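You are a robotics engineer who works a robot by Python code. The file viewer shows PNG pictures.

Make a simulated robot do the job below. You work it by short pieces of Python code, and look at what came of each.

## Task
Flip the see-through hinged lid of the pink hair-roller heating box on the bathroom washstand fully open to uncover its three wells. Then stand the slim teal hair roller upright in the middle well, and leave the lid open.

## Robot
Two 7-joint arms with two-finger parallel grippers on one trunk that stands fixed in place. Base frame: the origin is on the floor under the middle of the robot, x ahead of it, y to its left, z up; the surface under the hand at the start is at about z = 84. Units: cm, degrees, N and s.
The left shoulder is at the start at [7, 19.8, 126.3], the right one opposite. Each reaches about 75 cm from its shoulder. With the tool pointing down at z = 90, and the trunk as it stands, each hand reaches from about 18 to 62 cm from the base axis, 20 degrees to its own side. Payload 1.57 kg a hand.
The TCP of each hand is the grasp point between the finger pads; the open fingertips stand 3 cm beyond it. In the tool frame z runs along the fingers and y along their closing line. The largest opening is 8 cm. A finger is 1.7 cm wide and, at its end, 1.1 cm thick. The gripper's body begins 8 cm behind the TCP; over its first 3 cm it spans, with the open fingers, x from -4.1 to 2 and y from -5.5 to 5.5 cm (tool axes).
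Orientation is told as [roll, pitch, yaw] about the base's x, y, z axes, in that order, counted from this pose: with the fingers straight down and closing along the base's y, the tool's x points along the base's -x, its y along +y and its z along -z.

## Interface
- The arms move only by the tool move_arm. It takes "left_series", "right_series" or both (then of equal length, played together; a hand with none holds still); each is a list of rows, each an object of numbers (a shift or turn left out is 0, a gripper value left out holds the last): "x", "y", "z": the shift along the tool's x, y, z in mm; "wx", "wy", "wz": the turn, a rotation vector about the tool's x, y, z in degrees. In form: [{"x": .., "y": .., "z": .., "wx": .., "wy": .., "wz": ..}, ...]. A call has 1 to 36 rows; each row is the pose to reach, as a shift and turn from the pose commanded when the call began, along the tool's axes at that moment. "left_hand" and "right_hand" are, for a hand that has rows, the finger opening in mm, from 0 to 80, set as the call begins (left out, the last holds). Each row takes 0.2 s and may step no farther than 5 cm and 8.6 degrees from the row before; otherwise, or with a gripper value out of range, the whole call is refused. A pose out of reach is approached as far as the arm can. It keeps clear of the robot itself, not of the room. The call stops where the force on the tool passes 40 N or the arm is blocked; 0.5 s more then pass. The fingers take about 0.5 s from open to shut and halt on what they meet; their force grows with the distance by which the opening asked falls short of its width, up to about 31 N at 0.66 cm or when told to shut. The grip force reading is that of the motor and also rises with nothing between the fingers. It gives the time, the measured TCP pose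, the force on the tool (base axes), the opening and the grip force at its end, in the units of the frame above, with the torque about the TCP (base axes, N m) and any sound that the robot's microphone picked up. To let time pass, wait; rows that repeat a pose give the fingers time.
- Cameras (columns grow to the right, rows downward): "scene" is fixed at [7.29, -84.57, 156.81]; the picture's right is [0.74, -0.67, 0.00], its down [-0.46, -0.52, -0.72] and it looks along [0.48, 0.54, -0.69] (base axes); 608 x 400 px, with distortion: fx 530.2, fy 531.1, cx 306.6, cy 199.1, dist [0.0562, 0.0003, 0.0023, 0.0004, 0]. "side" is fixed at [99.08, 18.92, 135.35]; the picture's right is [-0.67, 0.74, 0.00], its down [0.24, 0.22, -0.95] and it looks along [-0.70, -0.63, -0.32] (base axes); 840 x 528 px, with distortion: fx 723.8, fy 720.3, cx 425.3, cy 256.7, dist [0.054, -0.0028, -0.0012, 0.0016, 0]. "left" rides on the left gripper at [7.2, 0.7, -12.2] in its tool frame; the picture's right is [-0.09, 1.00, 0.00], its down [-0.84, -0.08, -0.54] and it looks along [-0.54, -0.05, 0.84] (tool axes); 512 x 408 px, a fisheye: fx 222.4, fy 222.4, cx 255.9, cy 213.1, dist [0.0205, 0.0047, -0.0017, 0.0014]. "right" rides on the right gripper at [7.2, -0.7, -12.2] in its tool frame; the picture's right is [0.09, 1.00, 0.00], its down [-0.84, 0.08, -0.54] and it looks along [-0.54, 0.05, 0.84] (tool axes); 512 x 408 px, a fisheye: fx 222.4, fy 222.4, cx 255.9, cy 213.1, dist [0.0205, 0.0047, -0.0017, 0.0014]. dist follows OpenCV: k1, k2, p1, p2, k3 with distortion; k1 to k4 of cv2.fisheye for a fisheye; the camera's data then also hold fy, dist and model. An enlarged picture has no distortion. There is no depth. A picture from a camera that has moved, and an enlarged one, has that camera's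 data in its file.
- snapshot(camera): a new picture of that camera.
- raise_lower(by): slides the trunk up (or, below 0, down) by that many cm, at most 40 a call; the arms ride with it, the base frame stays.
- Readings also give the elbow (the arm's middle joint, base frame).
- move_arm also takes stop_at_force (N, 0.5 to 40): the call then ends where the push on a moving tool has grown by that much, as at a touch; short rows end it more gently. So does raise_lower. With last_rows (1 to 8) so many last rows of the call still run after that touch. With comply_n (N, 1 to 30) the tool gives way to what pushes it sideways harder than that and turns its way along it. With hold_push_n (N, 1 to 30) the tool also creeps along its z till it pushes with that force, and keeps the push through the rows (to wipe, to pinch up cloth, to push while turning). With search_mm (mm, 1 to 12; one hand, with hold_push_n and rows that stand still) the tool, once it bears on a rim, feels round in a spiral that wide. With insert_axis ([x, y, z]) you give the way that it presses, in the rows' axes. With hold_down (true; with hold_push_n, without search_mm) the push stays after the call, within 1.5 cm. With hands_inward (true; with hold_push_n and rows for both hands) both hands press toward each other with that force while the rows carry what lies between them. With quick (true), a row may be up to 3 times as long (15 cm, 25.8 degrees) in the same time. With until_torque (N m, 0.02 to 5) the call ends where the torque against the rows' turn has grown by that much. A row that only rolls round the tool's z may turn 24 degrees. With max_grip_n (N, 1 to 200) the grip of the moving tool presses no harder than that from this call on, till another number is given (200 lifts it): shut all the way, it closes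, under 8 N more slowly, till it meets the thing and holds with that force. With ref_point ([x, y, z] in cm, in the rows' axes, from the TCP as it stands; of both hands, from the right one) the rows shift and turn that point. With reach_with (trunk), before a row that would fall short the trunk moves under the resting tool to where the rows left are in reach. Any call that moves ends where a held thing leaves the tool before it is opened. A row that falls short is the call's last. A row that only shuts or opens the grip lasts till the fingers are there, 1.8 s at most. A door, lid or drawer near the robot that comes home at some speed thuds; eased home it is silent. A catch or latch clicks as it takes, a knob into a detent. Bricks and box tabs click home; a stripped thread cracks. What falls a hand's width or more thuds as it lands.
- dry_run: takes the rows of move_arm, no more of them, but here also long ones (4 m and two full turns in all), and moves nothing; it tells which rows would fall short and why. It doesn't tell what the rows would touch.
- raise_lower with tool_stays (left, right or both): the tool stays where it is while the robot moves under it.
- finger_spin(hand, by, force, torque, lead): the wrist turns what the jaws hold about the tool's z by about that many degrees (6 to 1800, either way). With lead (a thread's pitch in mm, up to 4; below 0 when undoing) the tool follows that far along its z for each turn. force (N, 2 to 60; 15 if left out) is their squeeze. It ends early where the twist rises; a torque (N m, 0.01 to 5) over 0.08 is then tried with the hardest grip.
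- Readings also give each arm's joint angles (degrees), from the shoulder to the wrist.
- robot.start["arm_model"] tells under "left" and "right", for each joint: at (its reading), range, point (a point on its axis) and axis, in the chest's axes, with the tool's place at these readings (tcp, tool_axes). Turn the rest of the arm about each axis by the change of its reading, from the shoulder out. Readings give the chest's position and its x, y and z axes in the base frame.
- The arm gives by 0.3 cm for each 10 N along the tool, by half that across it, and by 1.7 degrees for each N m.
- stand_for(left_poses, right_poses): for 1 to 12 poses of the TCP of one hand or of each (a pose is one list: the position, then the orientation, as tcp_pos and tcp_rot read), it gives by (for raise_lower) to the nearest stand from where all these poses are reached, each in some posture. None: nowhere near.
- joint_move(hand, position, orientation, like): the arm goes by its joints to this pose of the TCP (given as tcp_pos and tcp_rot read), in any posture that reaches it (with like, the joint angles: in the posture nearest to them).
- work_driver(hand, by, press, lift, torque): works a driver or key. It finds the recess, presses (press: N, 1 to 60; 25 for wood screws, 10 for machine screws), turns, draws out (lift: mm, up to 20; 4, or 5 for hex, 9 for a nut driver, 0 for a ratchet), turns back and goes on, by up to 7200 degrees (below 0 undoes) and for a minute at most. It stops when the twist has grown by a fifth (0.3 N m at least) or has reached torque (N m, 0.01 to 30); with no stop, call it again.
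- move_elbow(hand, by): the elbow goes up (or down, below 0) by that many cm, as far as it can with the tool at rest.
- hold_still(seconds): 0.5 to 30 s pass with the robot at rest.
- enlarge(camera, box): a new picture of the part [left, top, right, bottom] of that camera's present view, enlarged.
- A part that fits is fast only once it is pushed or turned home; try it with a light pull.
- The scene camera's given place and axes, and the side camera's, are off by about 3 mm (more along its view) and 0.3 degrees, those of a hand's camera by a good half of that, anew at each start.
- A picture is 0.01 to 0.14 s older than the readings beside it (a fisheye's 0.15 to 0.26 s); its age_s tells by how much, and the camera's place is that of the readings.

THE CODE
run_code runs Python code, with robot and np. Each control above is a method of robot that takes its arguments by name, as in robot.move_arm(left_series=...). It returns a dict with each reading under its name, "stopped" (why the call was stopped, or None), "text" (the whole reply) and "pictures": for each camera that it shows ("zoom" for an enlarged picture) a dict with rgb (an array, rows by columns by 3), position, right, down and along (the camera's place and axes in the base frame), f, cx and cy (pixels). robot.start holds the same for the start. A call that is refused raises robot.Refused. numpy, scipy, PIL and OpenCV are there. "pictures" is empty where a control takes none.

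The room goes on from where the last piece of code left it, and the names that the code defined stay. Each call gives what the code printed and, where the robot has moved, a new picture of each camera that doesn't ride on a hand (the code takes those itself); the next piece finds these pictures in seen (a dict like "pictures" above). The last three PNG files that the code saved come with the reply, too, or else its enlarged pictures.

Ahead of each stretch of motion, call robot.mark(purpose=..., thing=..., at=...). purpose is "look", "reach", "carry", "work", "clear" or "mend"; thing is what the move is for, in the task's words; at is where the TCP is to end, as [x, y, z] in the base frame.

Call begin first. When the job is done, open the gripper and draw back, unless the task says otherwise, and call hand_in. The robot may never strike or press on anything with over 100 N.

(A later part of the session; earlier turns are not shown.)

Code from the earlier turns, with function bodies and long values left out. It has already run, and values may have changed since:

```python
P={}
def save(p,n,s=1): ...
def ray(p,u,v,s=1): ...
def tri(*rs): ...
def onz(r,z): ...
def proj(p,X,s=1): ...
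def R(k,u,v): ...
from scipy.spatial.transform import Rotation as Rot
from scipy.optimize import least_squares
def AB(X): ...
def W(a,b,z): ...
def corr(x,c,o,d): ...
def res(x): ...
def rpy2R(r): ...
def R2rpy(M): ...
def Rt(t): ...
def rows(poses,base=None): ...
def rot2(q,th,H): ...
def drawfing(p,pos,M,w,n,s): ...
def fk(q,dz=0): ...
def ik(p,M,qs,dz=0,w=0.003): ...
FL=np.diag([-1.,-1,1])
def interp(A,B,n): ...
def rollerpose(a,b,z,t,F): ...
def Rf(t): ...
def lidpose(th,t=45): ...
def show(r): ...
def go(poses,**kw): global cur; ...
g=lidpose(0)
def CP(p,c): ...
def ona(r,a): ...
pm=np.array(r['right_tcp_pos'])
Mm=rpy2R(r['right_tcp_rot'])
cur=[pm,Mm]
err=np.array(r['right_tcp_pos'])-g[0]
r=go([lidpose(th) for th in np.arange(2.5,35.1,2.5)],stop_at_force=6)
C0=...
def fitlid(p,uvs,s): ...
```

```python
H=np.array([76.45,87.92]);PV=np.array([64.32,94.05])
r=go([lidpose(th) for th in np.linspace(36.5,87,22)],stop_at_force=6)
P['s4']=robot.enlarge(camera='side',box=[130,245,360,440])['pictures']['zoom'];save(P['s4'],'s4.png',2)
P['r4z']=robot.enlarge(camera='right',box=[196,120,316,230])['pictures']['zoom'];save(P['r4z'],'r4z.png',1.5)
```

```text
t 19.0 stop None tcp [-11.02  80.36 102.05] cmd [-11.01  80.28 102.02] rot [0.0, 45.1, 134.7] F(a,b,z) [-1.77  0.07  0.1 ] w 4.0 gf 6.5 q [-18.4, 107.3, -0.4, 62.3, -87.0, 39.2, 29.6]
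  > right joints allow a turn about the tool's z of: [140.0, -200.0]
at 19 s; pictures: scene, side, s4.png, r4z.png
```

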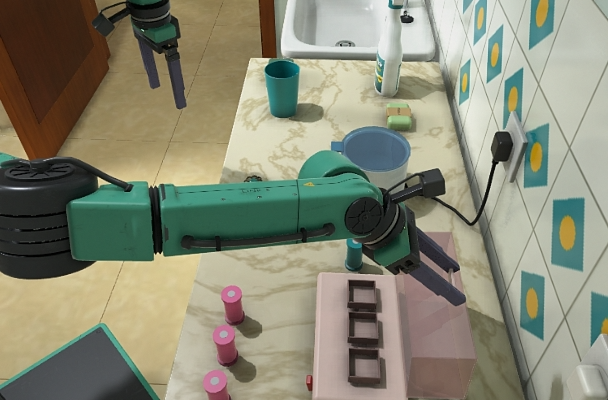

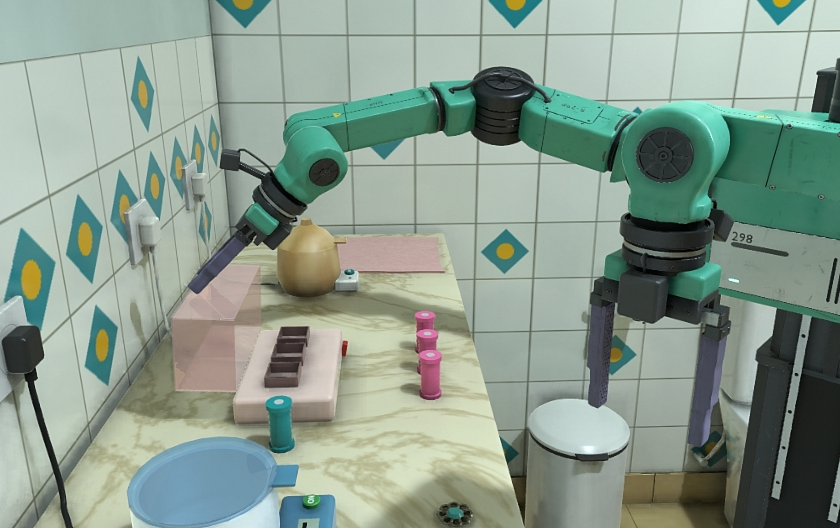

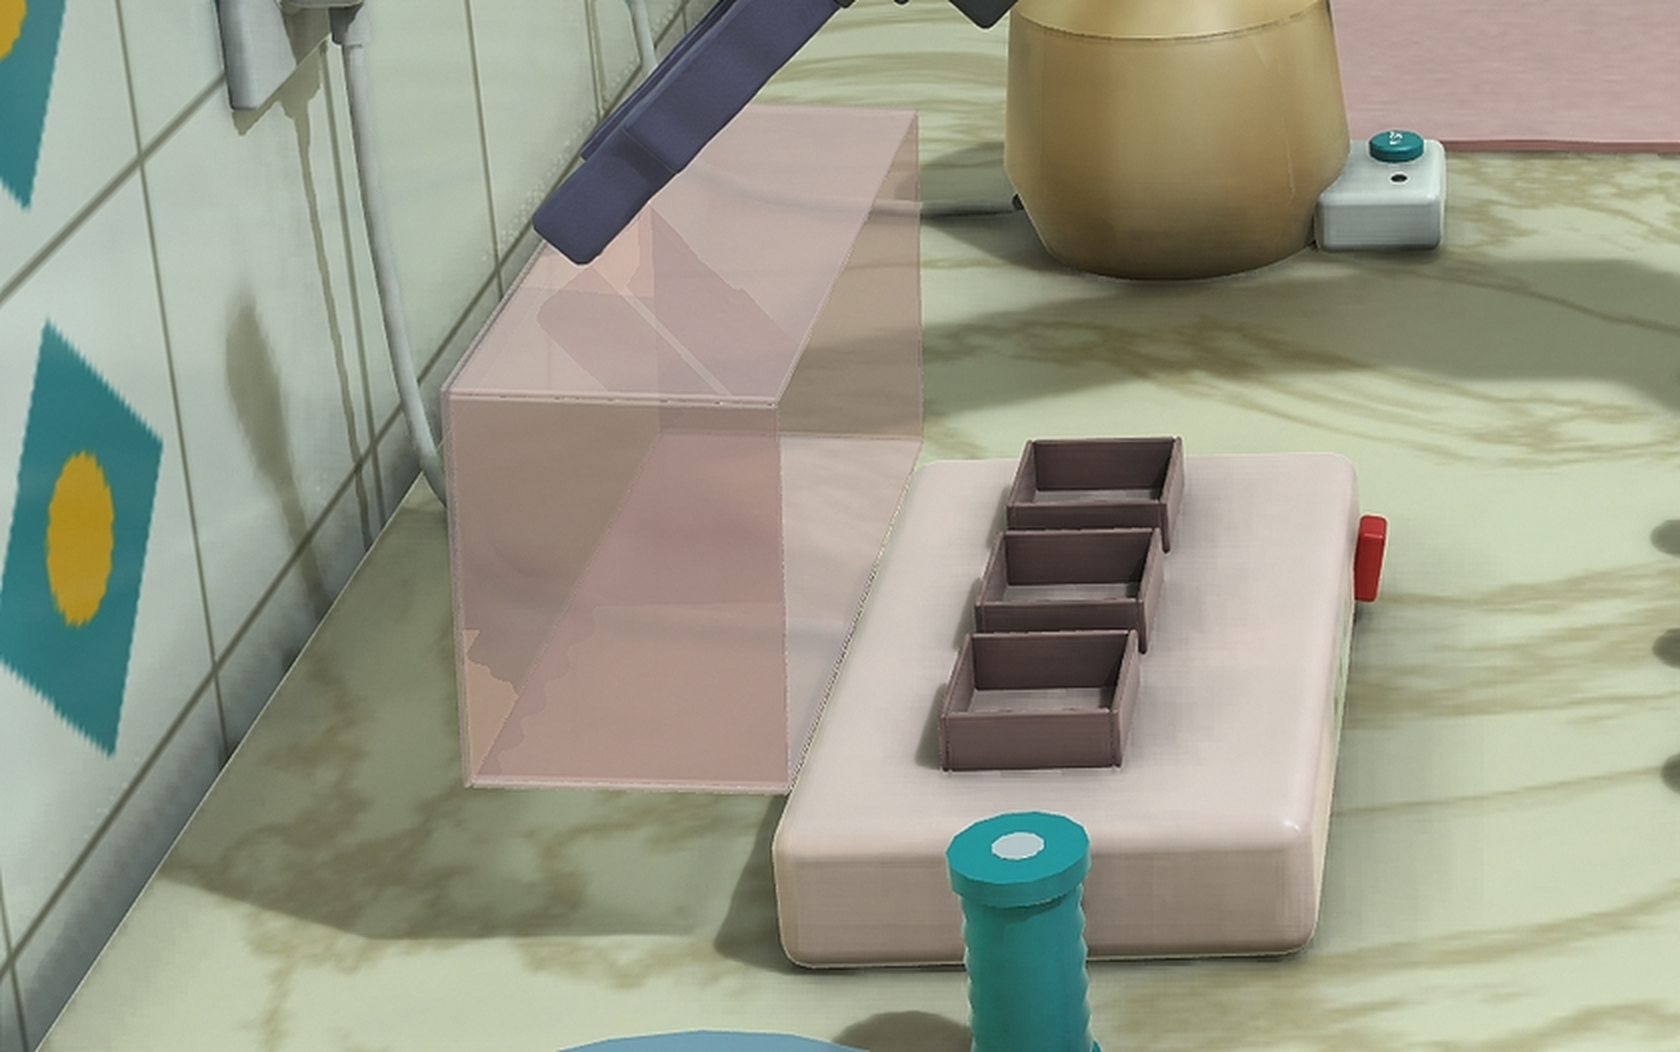

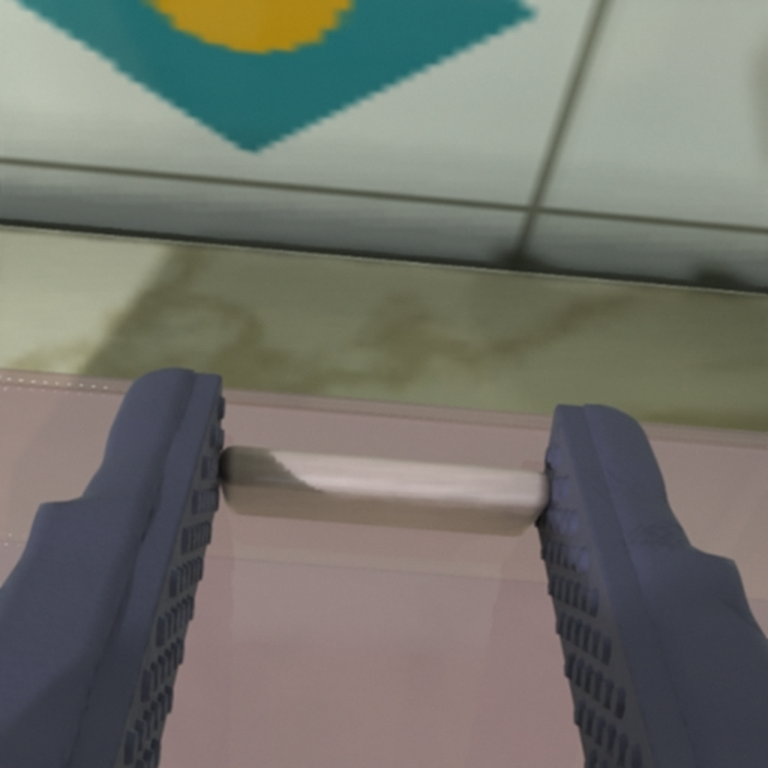

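```python
fitlid(P['s4'],[(441,388),(465,788),(777,401),(789,795)],2)
path=[lidpose(th) for th in np.arange(88.3,119,1.3)]
txt=robot.dry_run(right_series=rows(path))['text'];print(txt)
r=go(path,stop_at_force=2.5)
P['s5']=robot.enlarge(camera='side',box=[130,245,360,440])['pictures']['zoom'];save(P['s5'],'s5.png',2)
P['r5z']=robot.enlarge(camera='right',box=[196,120,316,230])['pictures']['zoom'];save(P['r5z'],'r5z.png',1.5)
```

```text
[[83.37 99.27]
 [83.94 88.89]
 [75.76 98.77]
 [76.32 88.48]] [86.91 76.41 88.06] [-0.03 -0.03  0.01  0.01  0.01  0.03  0.01 -0.  ]
every row is in reach
t 21.1 stop stopped in row 8 (right hand): the force on the tool changed by as much as was asked; the commanded pose now lies on the row's line, as far along as the tool got tcp [-11.08  81.93 101.2 ] cmd [-11.08  81.93 101.2 ] rot [0.0, 44.9, 135.0] F(a,b,z) [ 0.07 -1.48 -0.9 ] w 4.0 gf 6.6 q [-32.7, 109.2, 8.1, 54.9, -78.5, 36.3, 24.0]
  > right joints allow a turn about the tool's z of: [150.0, -190.0]
  > stopped in row 8 (right hand): the force on the tool changed by as much as was asked; the commanded pose now lies on the row's line, as far along as the tool got
at 21 s; pictures: scene, side, s5.png, r5z.png
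```

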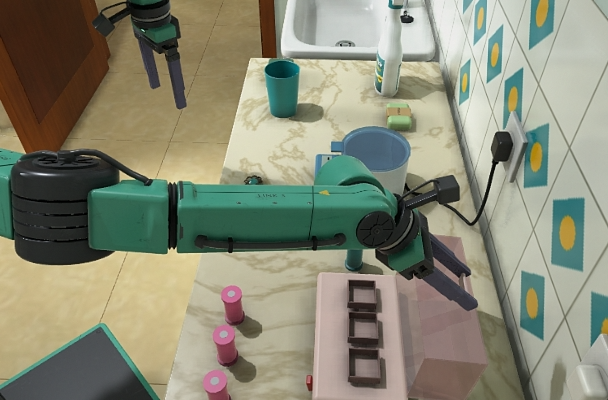

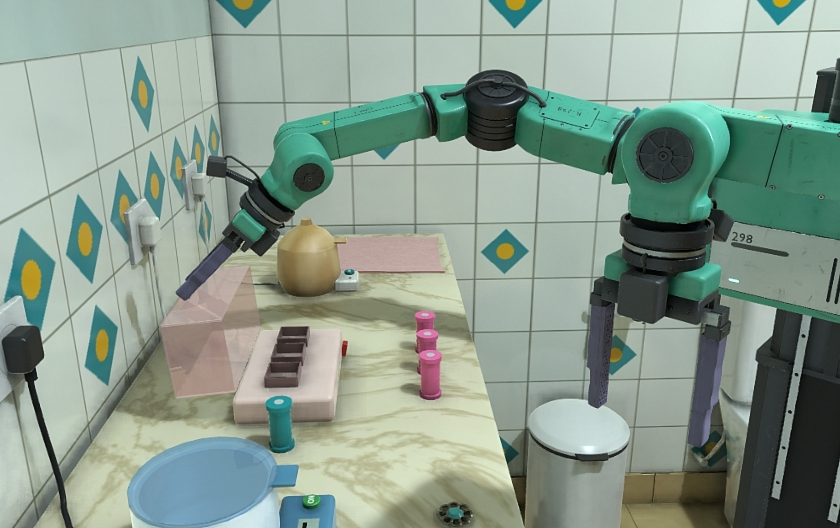

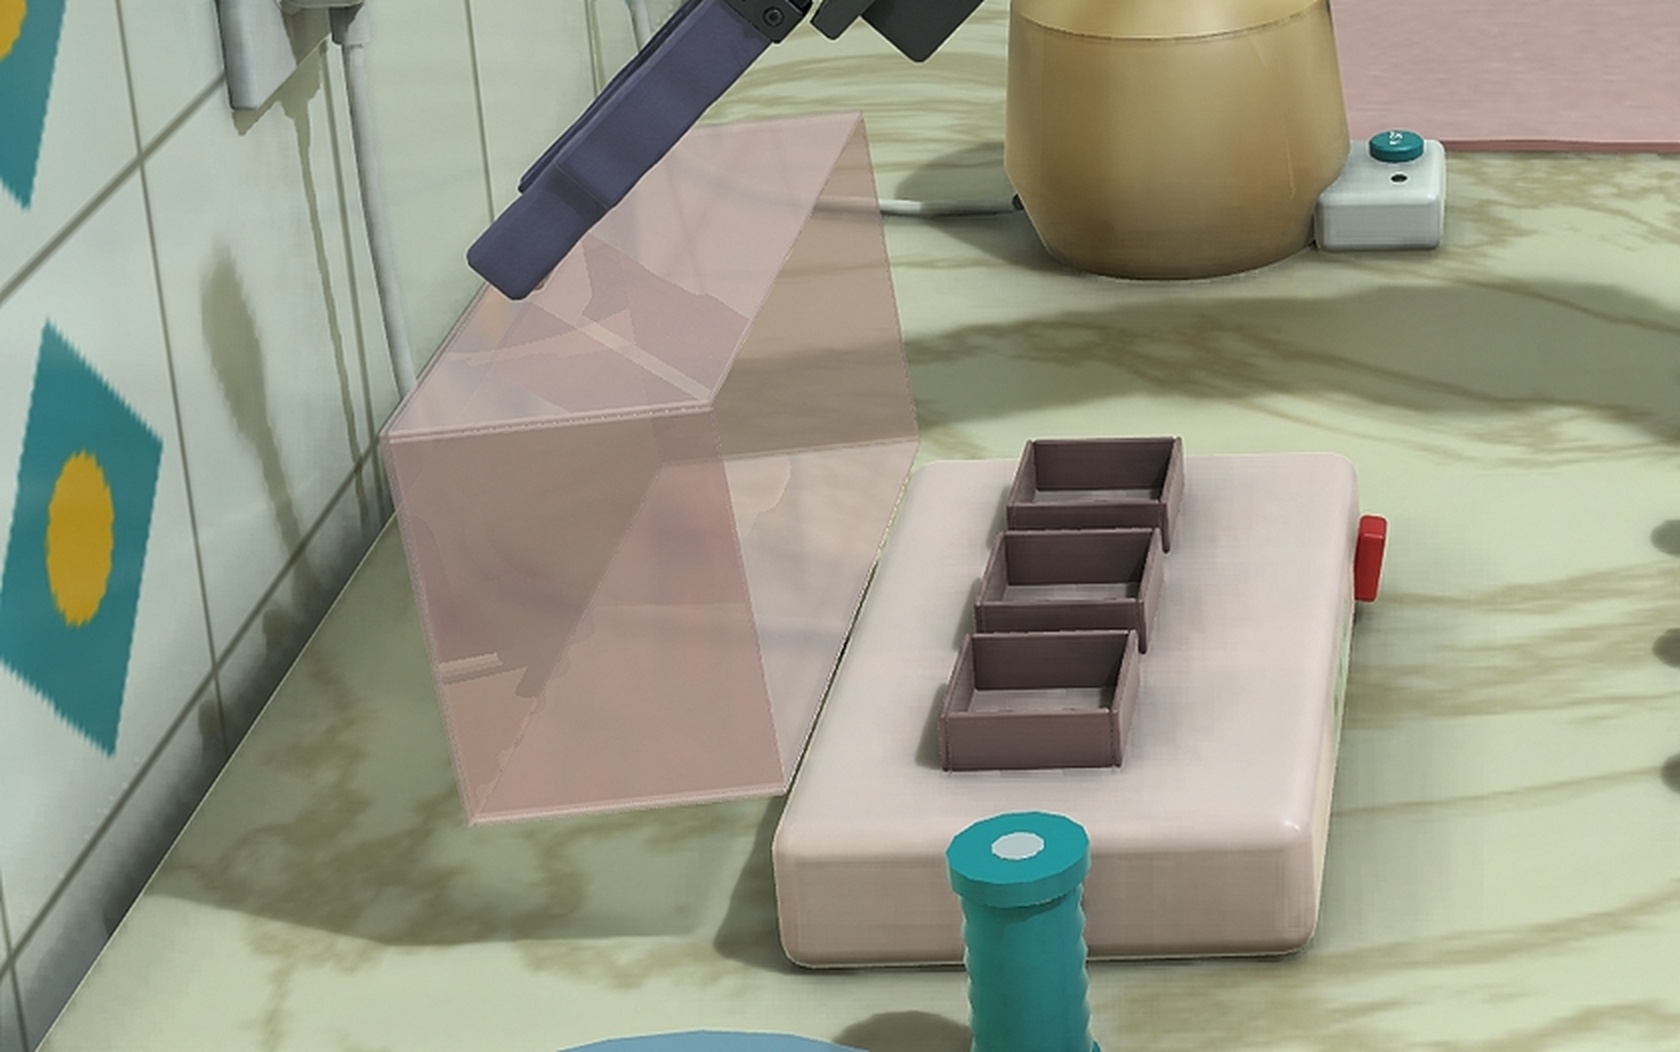

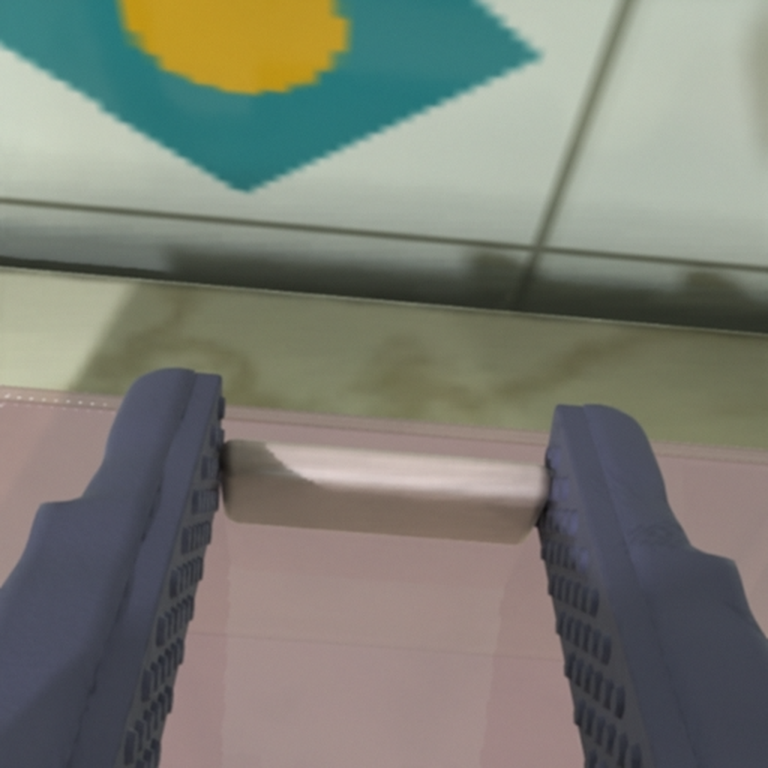

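```python
x=fitlid(P['s5'],[(379,436),(469,827),(712,401),(786,795)],2)
pv=AB(cur[0]+2.35*cur[1][:,2])[1:]
th0=np.degrees(np.arctan2(*(pv-H))-np.arctan2(*(PV-H)));print(th0,np.linalg.norm(pv-H),np.linalg.norm(PV-H))
path=[lidpose(th) for th in np.arange(th0+1.2,119,1.2)]
r=go(path,stop_at_force=3.5)
P['s6']=robot.enlarge(camera='side',box=[130,245,360,440])['pictures']['zoom'];save(P['s6'],'s6.png',2)
P['r6z']=robot.enlarge(camera='right',box=[196,120,316,230])['pictures']['zoom'];save(P['r6z'],'r6z.png',1.5)
```

```text
[[84.91 98.1 ]
 [83.96 87.83]
 [77.25 98.8 ]
 [76.39 88.48]] [95.17 76.4  88.07] [-0.05  0.03  0.02 -0.02  0.06 -0.02 -0.02  0.01]
94.7734568655846 13.635070842495686 13.590945515305407
t 22.1 stop stopped in row 3 (right hand): the force on the tool changed by as much as was asked; the commanded pose now lies on the row's line, as far along as the tool got tcp [-11.08  81.93 101.19] cmd [-11.08  81.93 101.19] rot [0.0, 45.2, 134.8] F(a,b,z) [-1.06 -2.9   0.1 ] w 4.0 gf 6.0 q [-33.0, 109.2, 8.1, 54.9, -78.6, 35.7, 24.3]
  > right joints allow a turn about the tool's z of: [150.0, -190.0]
  > stopped in row 3 (right hand): the force on the tool changed by as much as was asked; the commanded pose now lies on the row's line, as far along as the tool got
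at 22 s; pictures: scene, side, s6.png, r6z.png
```

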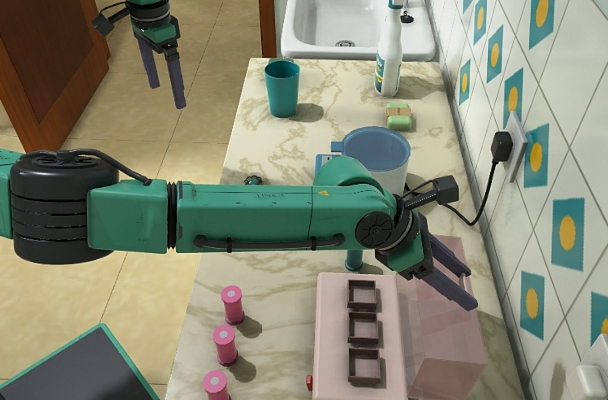

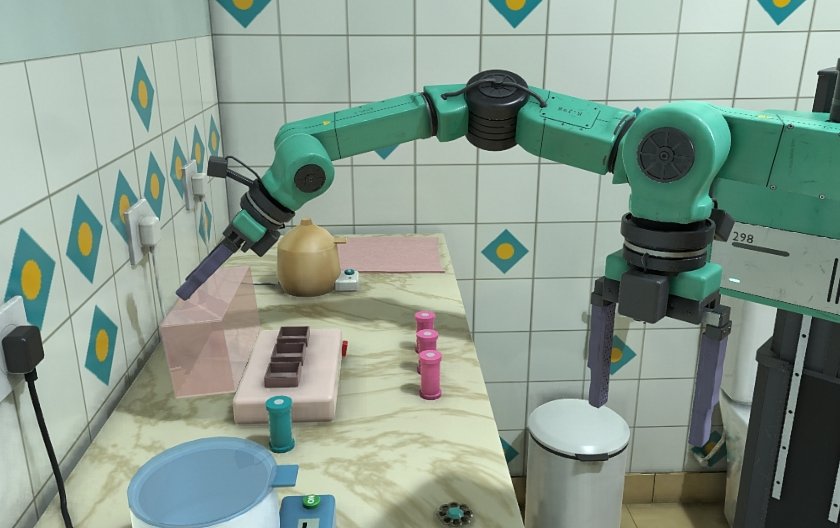

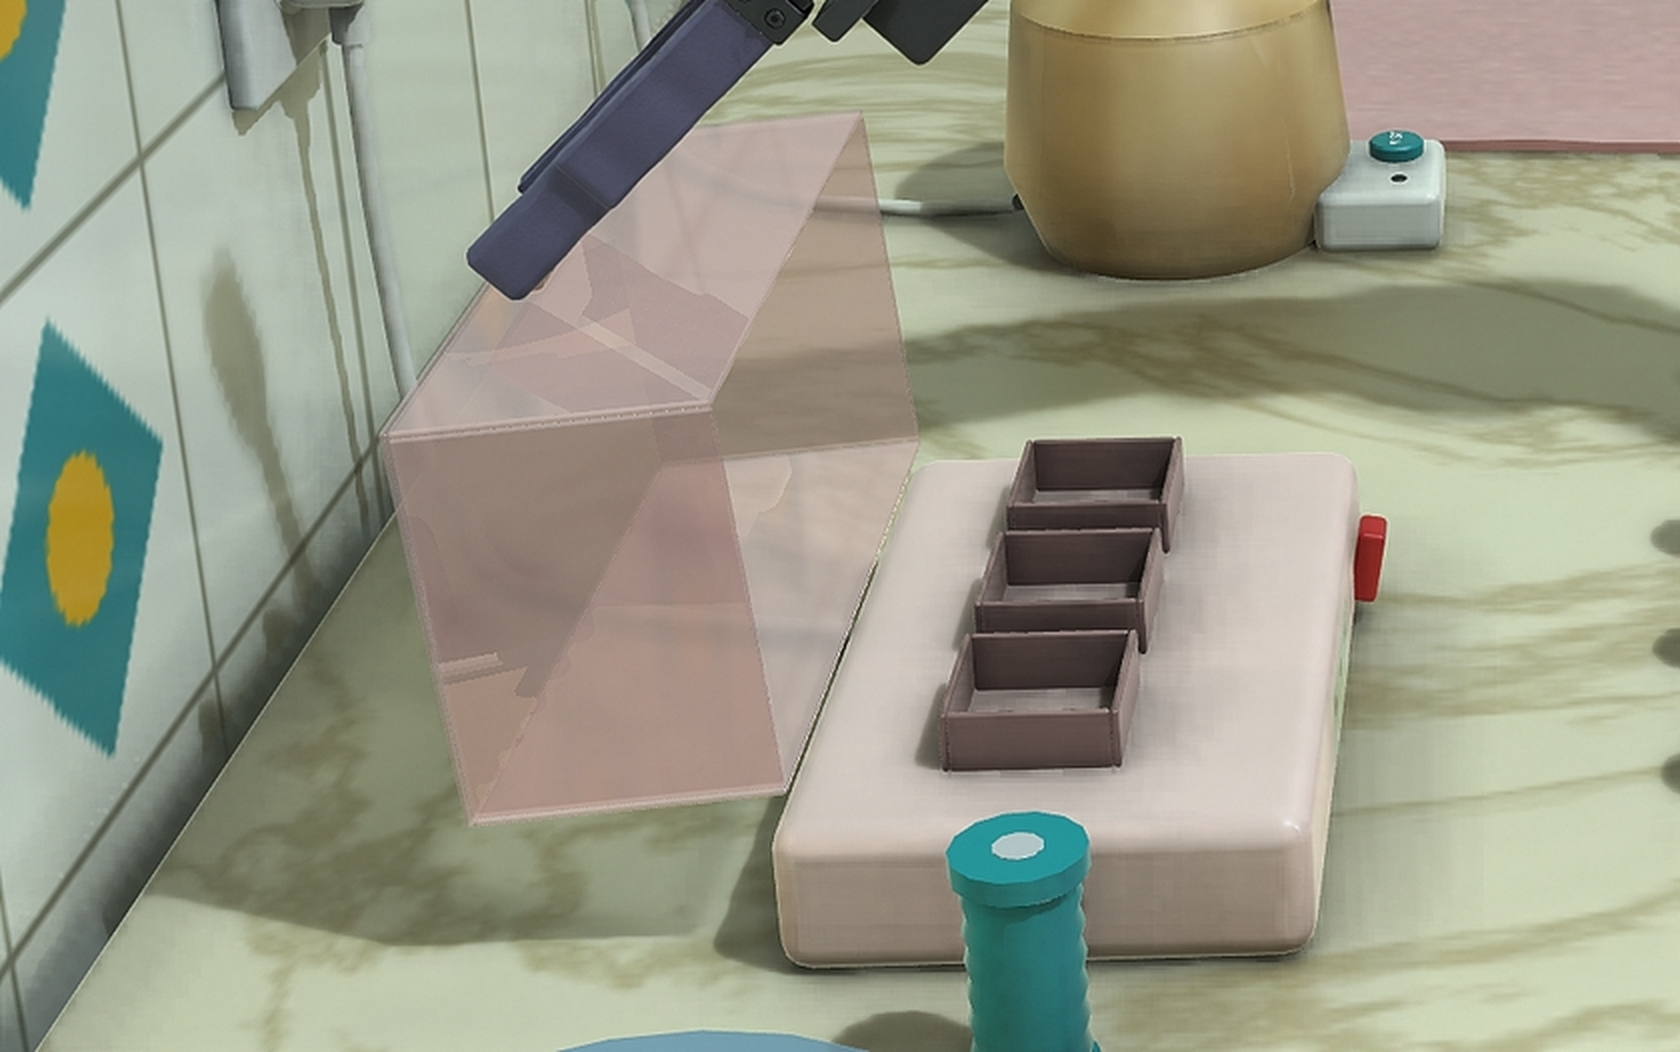

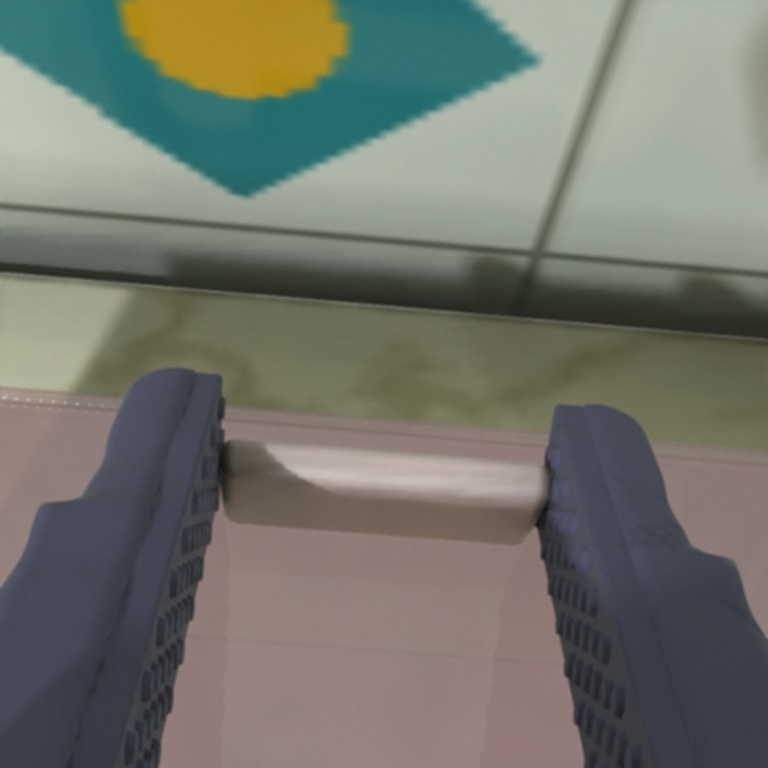

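```python
from scipy.interpolate import CubicSpline
from scipy.spatial.transform import Slerp
def spline(wps,n,ease=True):
    ps=np.array([w[0] for w in wps]);s=np.r_[0,np.cumsum(np.linalg.norm(np.diff(ps,axis=0),axis=1))];s/=s[-1]
    cs=CubicSpline(s,ps,bc_type='natural');sl=Slerp(s,Rot.from_matrix([w[1] for w in wps]))
    u=np.arange(1,n+1)/n
    if ease: u=np.clip(0.4*u+0.6*(3*u**2-2*u**3),0,1)
    return [(cs(k),sl(k).as_matrix()) for k in u]
RA,RB=4.67,70.02
gr=rollerpose(RA,RB,88.6,35,FL);prer=(gr[0]-5.5*gr[1][:,2],gr[1])
back=(cur[0]-3.5*cur[1][:,2],cur[1])
p1=[tuple(cur)]*2+interp(cur,back,3)
p2=spline([back,(W(-8,74.5,105),Rf(43)),(W(1.5,66.5,101),Rf(37)),prer],13)
print(np.array([AB(p+3*M[:,2]) for p,M in p2]))
txt=robot.dry_run(right_series=rows(p1+p2+[gr]))['text'];print(txt)
if txt.startswith('every'):
    robot.mark(purpose='clear',thing='see-through hinged lid',at=[float(v) for v in back[0]])
    r=go(p1,right_hand=52)
    if not r['stopped']:
        cur=[np.array(r['right_tcp_pos'],float),rpy2R(r['right_tcp_rot'])]
        robot.mark(purpose='reach',thing='slim teal hair roller',at=[float(v) for v in gr[0]])
        r=go(p2)
    P['r7z']=robot.enlarge(camera='right',box=[186,110,326,240])['pictures']['zoom'];save(P['r7z'],'r7z.png',2)
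    P['s7']=robot.enlarge(camera='side',box=[215,345,375,460])['pictures']['zoom'];save(P['s7'],'s7.png',1.5)
    P['c7']=robot.enlarge(camera='scene',box=[295,205,415,350])['pictures']['zoom'];save(P['c7'],'c7.png',2.5)
```

```text
[[-10.58  80.66 101.83]
 [ -9.84  79.34 102.23]
 [ -8.82  77.71 102.62]
 [ -7.45  75.84 102.86]
 [ -5.68  73.86 102.76]
 [ -3.66  71.94 102.25]
 [ -1.59  70.26 101.29]
 [  0.3   68.97  99.9 ]
 [  1.82  68.16  98.17]
 [  2.92  67.81  96.28]
 [  3.71  67.71  94.47]
 [  4.29  67.71  92.95]
 [  4.67  67.73  91.88]]
every row is in reach
t 24.4 stop None tcp [-10.98  79.63 103.61] cmd [-11.07  79.45 103.66] rot [0.0, 45.2, 134.8] F(a,b,z) [-0.07  0.21 -0.5 ] w 5.2 gf 0.1 q [-10.4, 107.2, -4.6, 65.2, -89.4, 42.1, 30.5]
  > right joints allow a turn about the tool's z of: [140.0, -200.0]
t 27.6 stop None tcp [ 4.78 65.86 94.34] cmd [ 4.67 66.   94.33] rot [0.0, 34.9, 134.9] F(a,b,z) [-0.14 -0.85  0.2 ] w 5.2 gf 0.1 q [-33.8, 125.1, 8.8, 92.9, -98.6, 46.6, 77.4]
  > right joints allow a turn about the tool's z of: [100.0, -250.0]
at 28 s; pictures: scene, side, r7z.png, s7.png, c7.png
```

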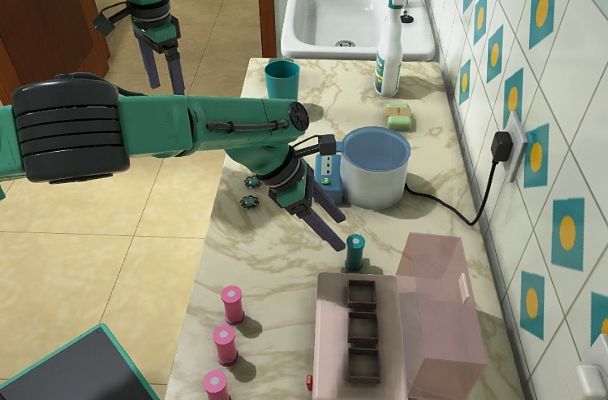

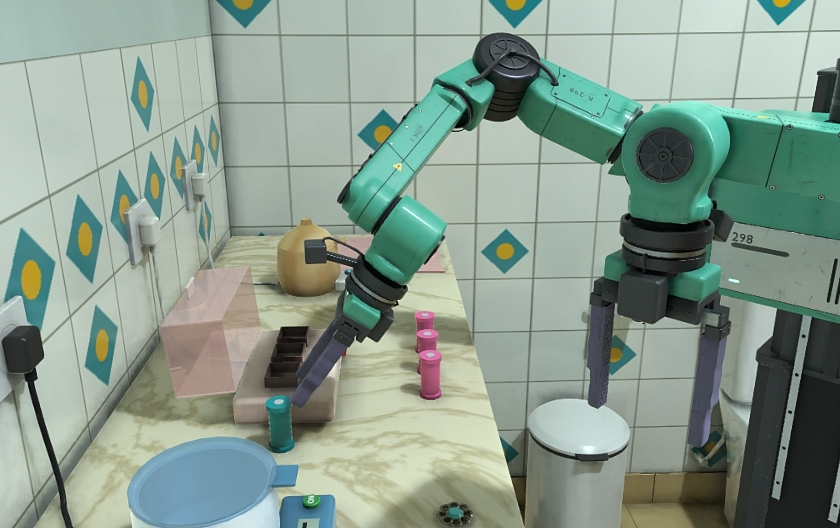

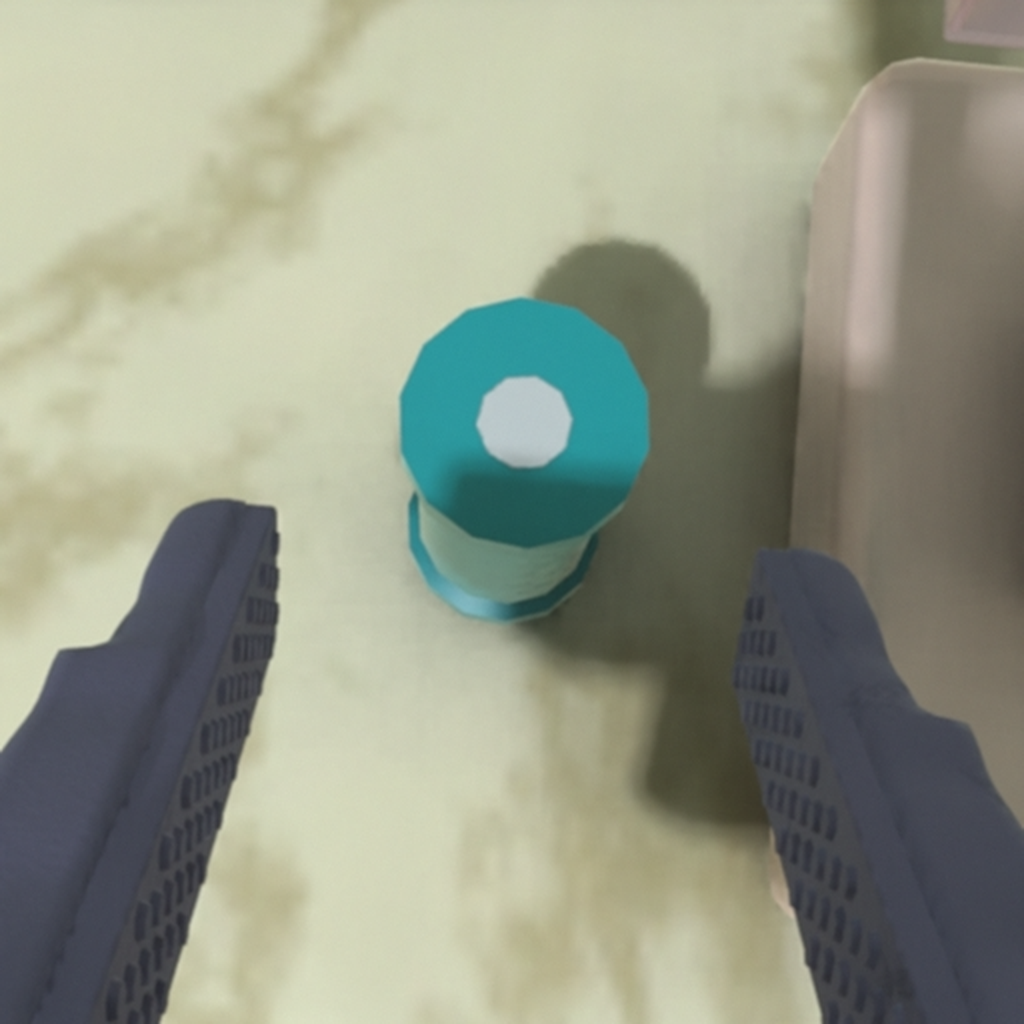

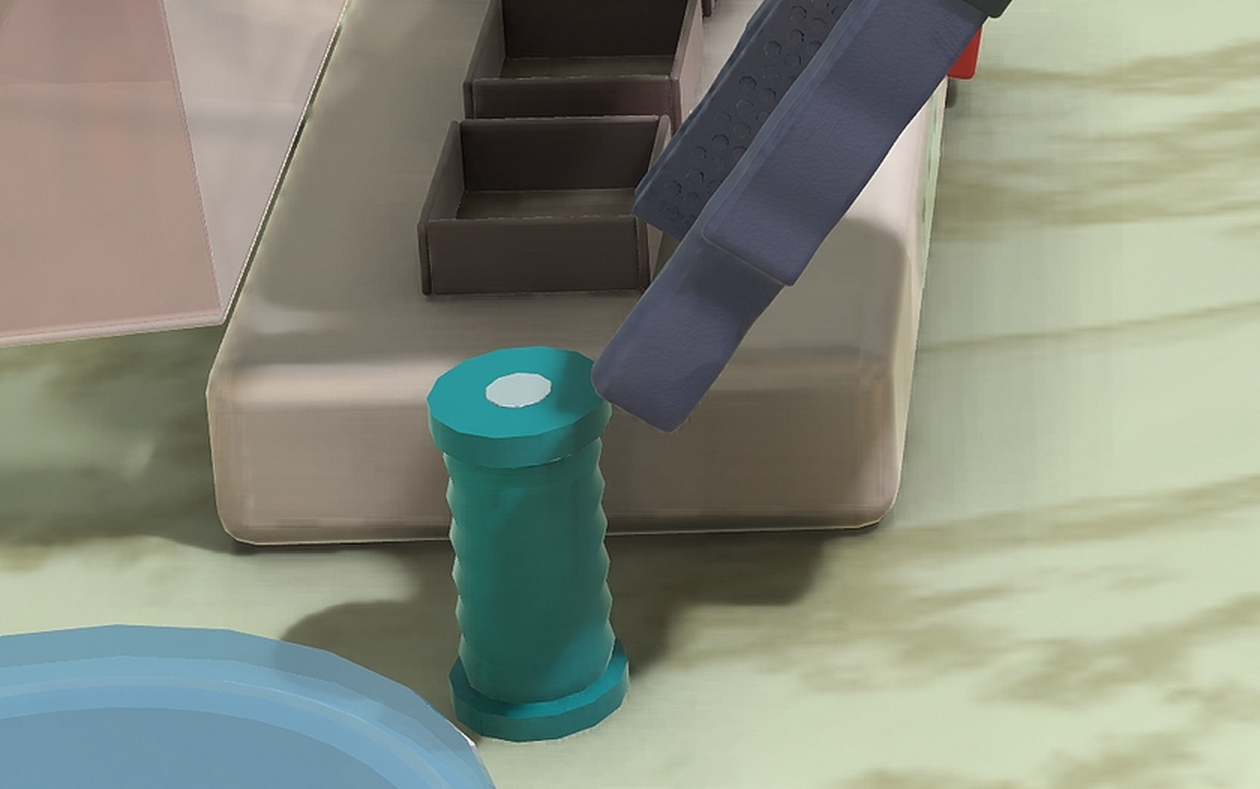

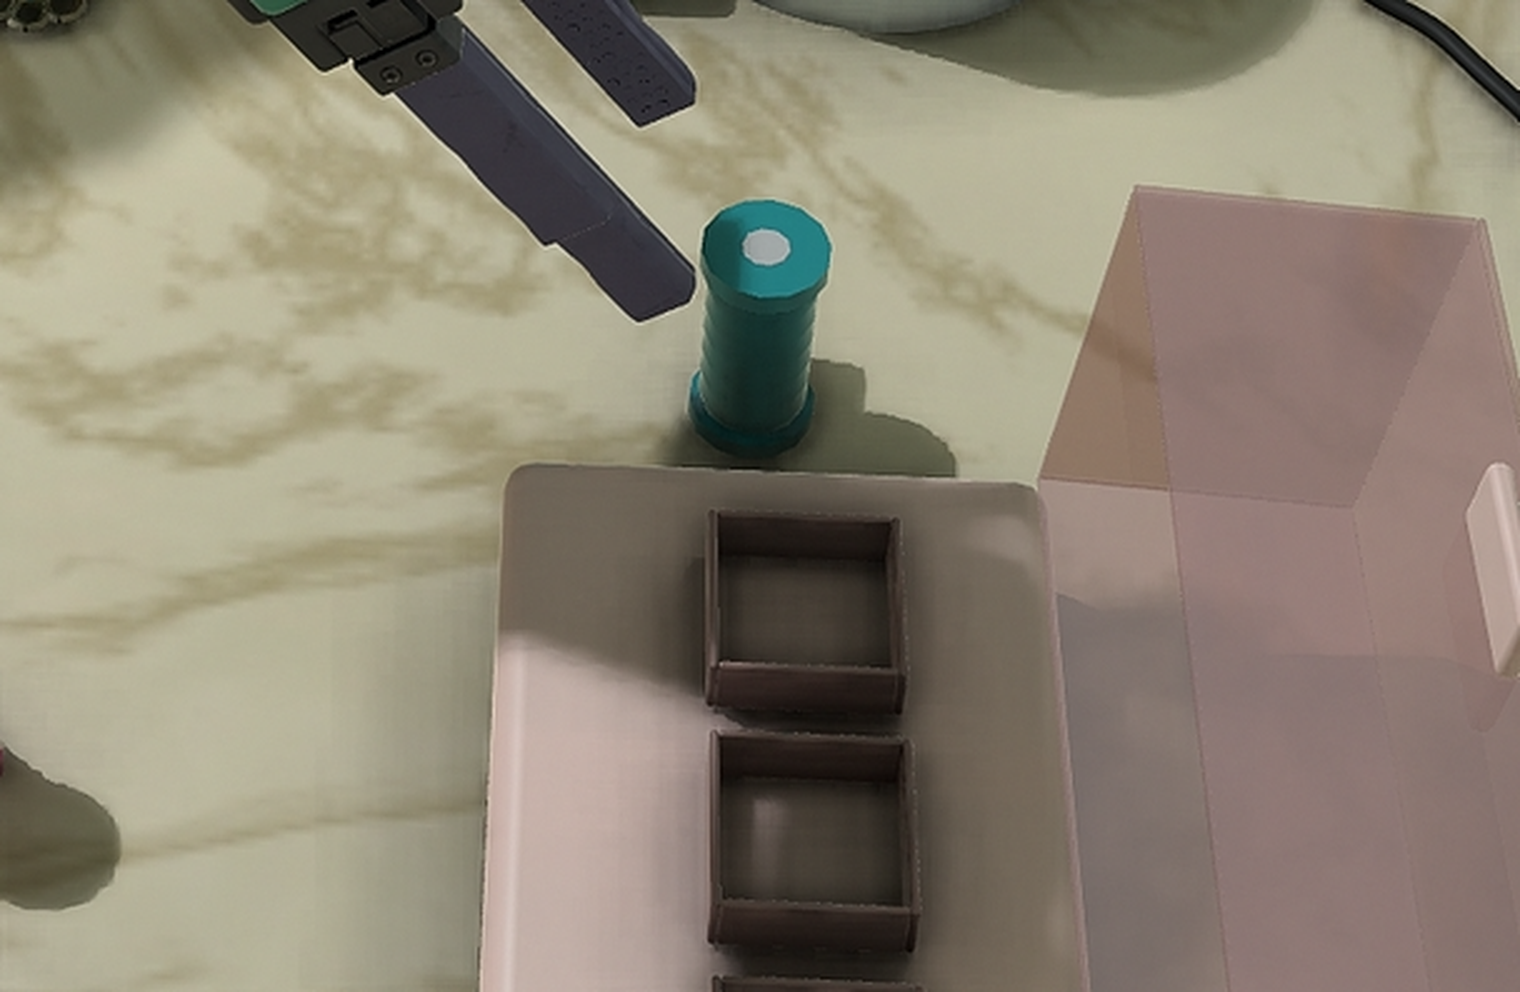

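```python
s7=CP(P['s7'],0);c7=CP(P['c7'],1)
rt=AB(onz(ray(P['r7z'],524,422,2),90.1));print('roller by hand cam',rt)
print('fingers',AB(onz(ray(P['r7z'],276,507,2),92.37)),AB(onz(ray(P['r7z'],758,549,2),92.37)))
print('roller tri',AB(tri(ray(s7,518,390,1.5),ray(c7,766,246,2.5))[0]))
print('well floor',ona(ray(s7,550,189,1.5),-7.03),'outer foot',ona(ray(s7,540,292,1.5),-2.87))
print('mid well',np.array([AB(onz(ray(c7,u,v,2.5),89.45)) for u,v in [(710,730),(913,738),(711,898),(921,908)]]))
cur=[np.array(r['right_tcp_pos'],float),rpy2R(r['right_tcp_rot'])]
gr=rollerpose((rt[0]+4.65)/2,70.03,88.6,35,FL)
r=go(spline([tuple(cur),gr],6))
if np.linalg.norm(np.array(r['right_tcp_pos'])-gr[0])<0.3:
    r=go([gr]*3,right_hand=0,max_grip_n=12)
P['r8z']=robot.enlarge(camera='right',box=[186,110,326,240])['pictures']['zoom'];save(P['r8z'],'r8z.png',2)
P['s8']=robot.enlarge(camera='side',box=[215,345,375,460])['pictures']['zoom'];save(P['s8'],'s8.png',1.5)
```

```text
roller by hand cam [ 4.59 70.31 90.1 ]
fingers [ 7.3  68.45 92.37] [ 1.98 68.44 92.37]
roller tri [ 4.69 70.   90.13]
well floor [-7.03 71.09 87.97] outer foot [-2.87 70.75 87.93]
mid well [[ -8.85  68.61  89.45]
 [ -8.82  73.02  89.45]
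 [-13.02  68.62  89.45]
 [-13.03  73.01  89.45]]
t 30.0 stop None tcp [ 4.45 69.2  89.71] cmd [ 4.62 69.17 89.83] rot [0.2, 35.3, 135.6] F(a,b,z) [0.07 0.35 0.5 ] w 5.2 gf 0.0 q [-49.2, 126.8, 13.7, 80.8, -96.6, 38.5, 74.6]
  > right joints allow a turn about the tool's z of: [100.0, -240.0]
t 31.9 stop None tcp [ 4.53 69.16 89.74] cmd [ 4.62 69.17 89.83] rot [0.1, 35.2, 135.5] F(a,b,z) [0.35 0.49 1.3 ] w 3.01 gf 11.8 q [-49.4, 126.8, 13.9, 80.6, -96.3, 38.5, 74.3]
  > right joints allow a turn about the tool's z of: [100.0, -240.0]
at 32 s; pictures: scene, side, r8z.png, s8.png
```

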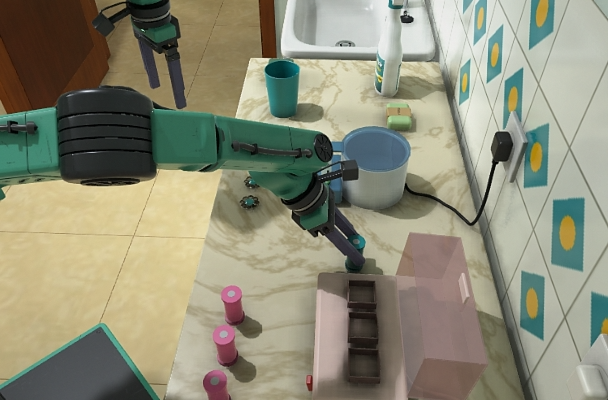

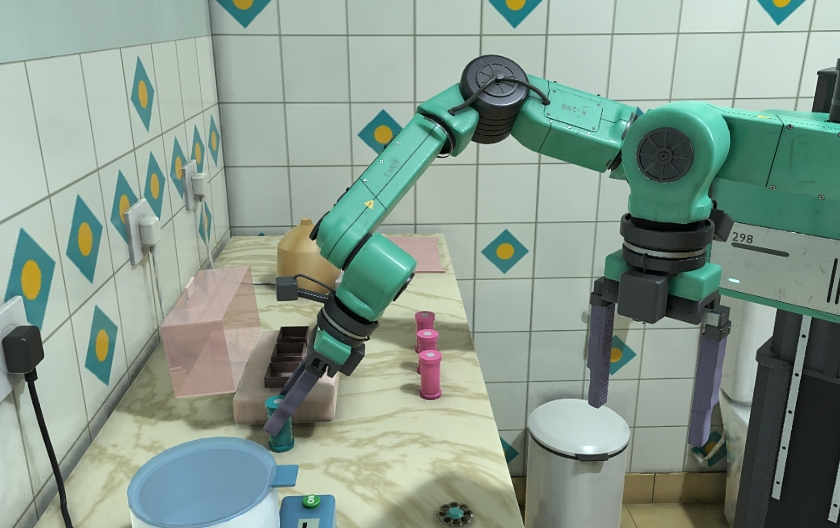

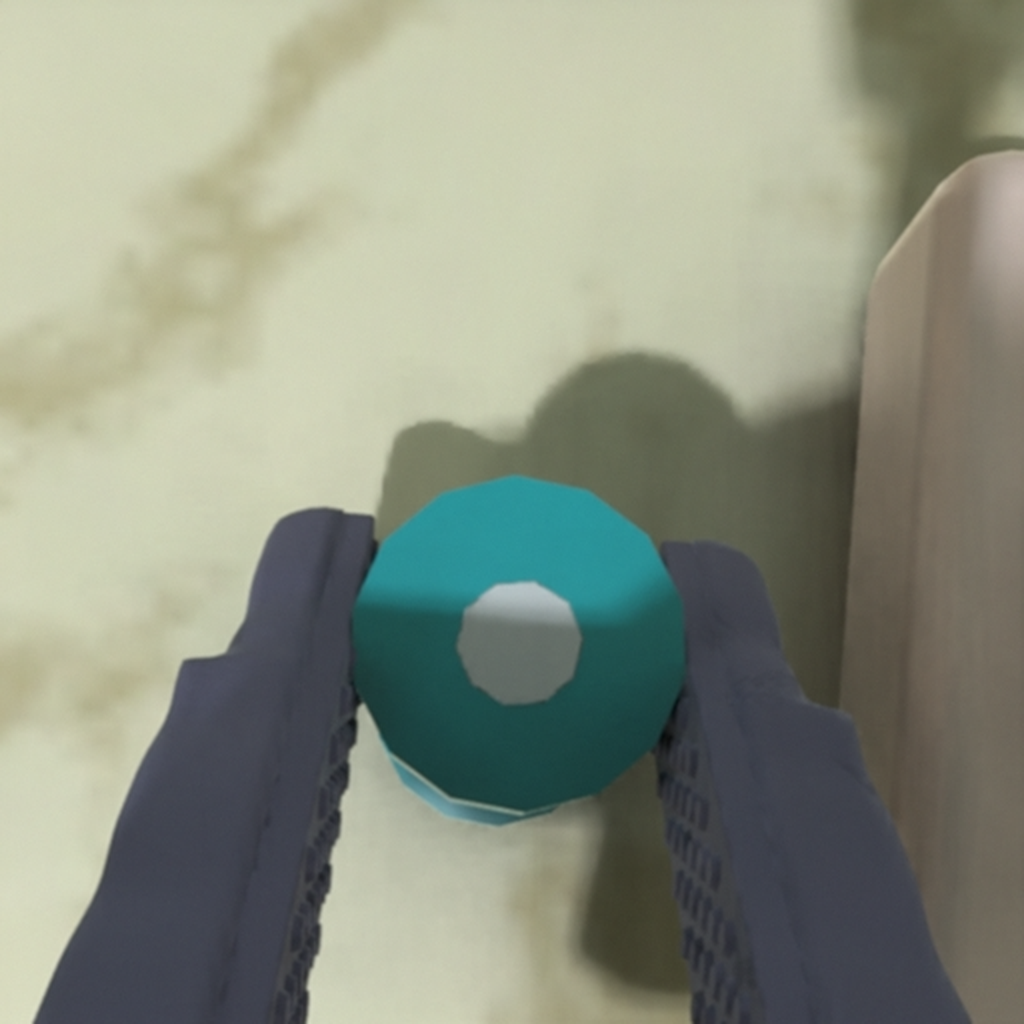

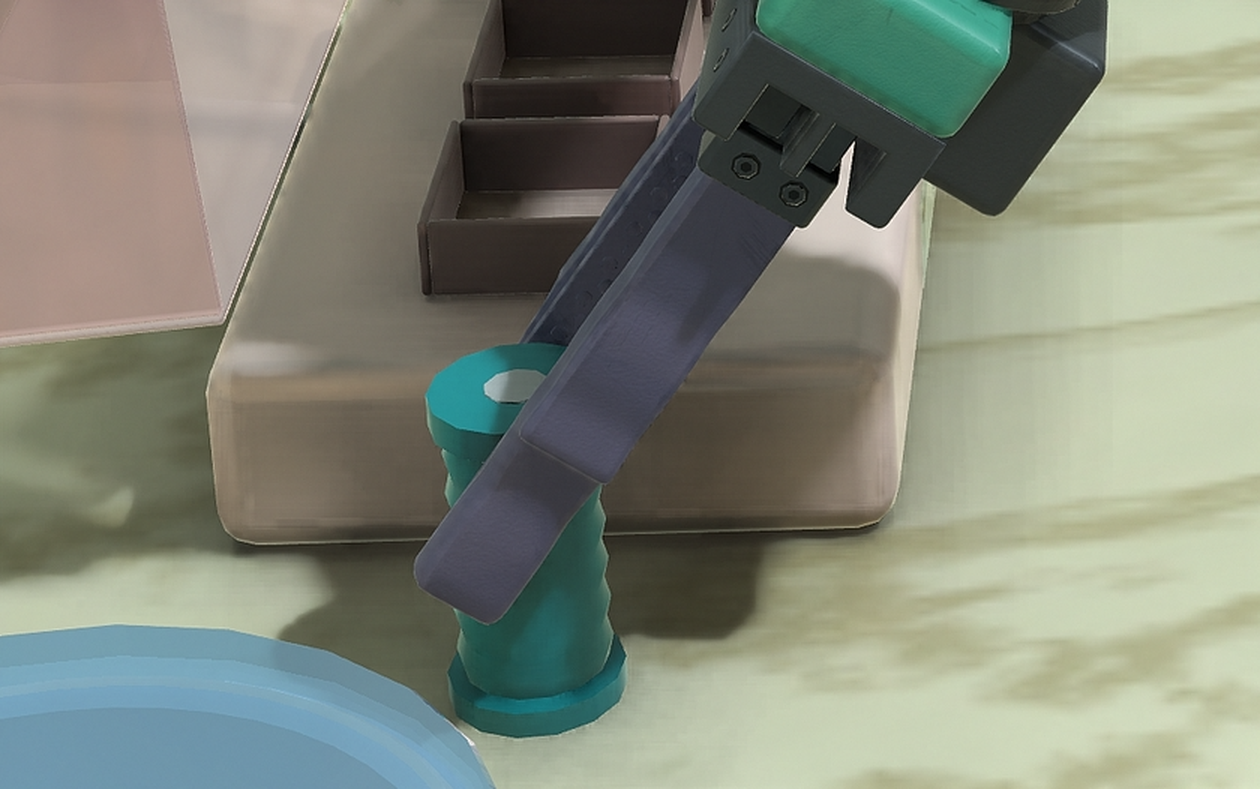

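```python
cur=[np.array(r['right_tcp_pos'],float),rpy2R(r['right_tcp_rot'])]
G=(cur[0].copy(),cur[1].copy())
def off(a,b,z): return (G[0]+W(a,b,z),G[1])
DA,DB=-15.52,0.76
path=spline([G,off(0,0,3.5),off(-1.6,0.1,7.2),off(-7.5,.4,8.6),off(-13.8,.7,8.1),off(DA,DB,6.4)],17)
print(np.array([AB(p-G[0]) for p,M in path]))
txt=robot.dry_run(right_series=rows(path+[off(DA,DB,3.8)]))['text'];print(txt)
if txt.startswith('every'):
    robot.mark(purpose='carry',thing='slim teal hair roller',at=[float(v) for v in off(DA,DB,4.0)[0]])
    r=go(path)
P['r9z']=robot.enlarge(camera='right',box=[186,110,326,240])['pictures']['zoom'];save(P['r9z'],'r9z.png',2)
P['s9']=robot.enlarge(camera='side',box=[220,295,360,385])['pictures']['zoom'];save(P['s9'],'s9.png',1.5)
P['c9']=robot.enlarge(camera='scene',box=[310,280,420,360])['pictures']['zoom'];save(P['c9'],'c9.png',2)
```

```text
[[  0.04  -0.     0.65]
 [  0.09  -0.01   1.55]
 [  0.08  -0.01   2.67]
 [ -0.08   0.01   4.  ]
 [ -0.49   0.03   5.46]
 [ -1.25   0.08   6.82]
 [ -2.43   0.14   7.78]
 [ -3.97   0.22   8.28]
 [ -5.76   0.31   8.49]
 [ -7.63   0.41   8.61]
 [ -9.43   0.5    8.76]
 [-11.06   0.58   8.82]
 [-12.46   0.64   8.66]
 [-13.59   0.69   8.23]
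 [-14.44   0.72   7.58]
 [-15.07   0.75   6.92]
 [-15.52   0.76   6.4 ]]
every row is in reach
t 35.7 stop None tcp [-11.05  69.93  96.1 ] cmd [-10.99  69.92  96.14] rot [0.2, 35.2, 135.5] F(a,b,z) [-0.78 -0.35 -0.1 ] w 3.01 gf 12.3 q [13.7, 113.7, -38.8, 88.7, -89.8, 39.3, 43.1]
  > right joints allow a turn about the tool's z of: [130.0, -210.0]
at 36 s; pictures: scene, side, r9z.png, s9.png, c9.png
```

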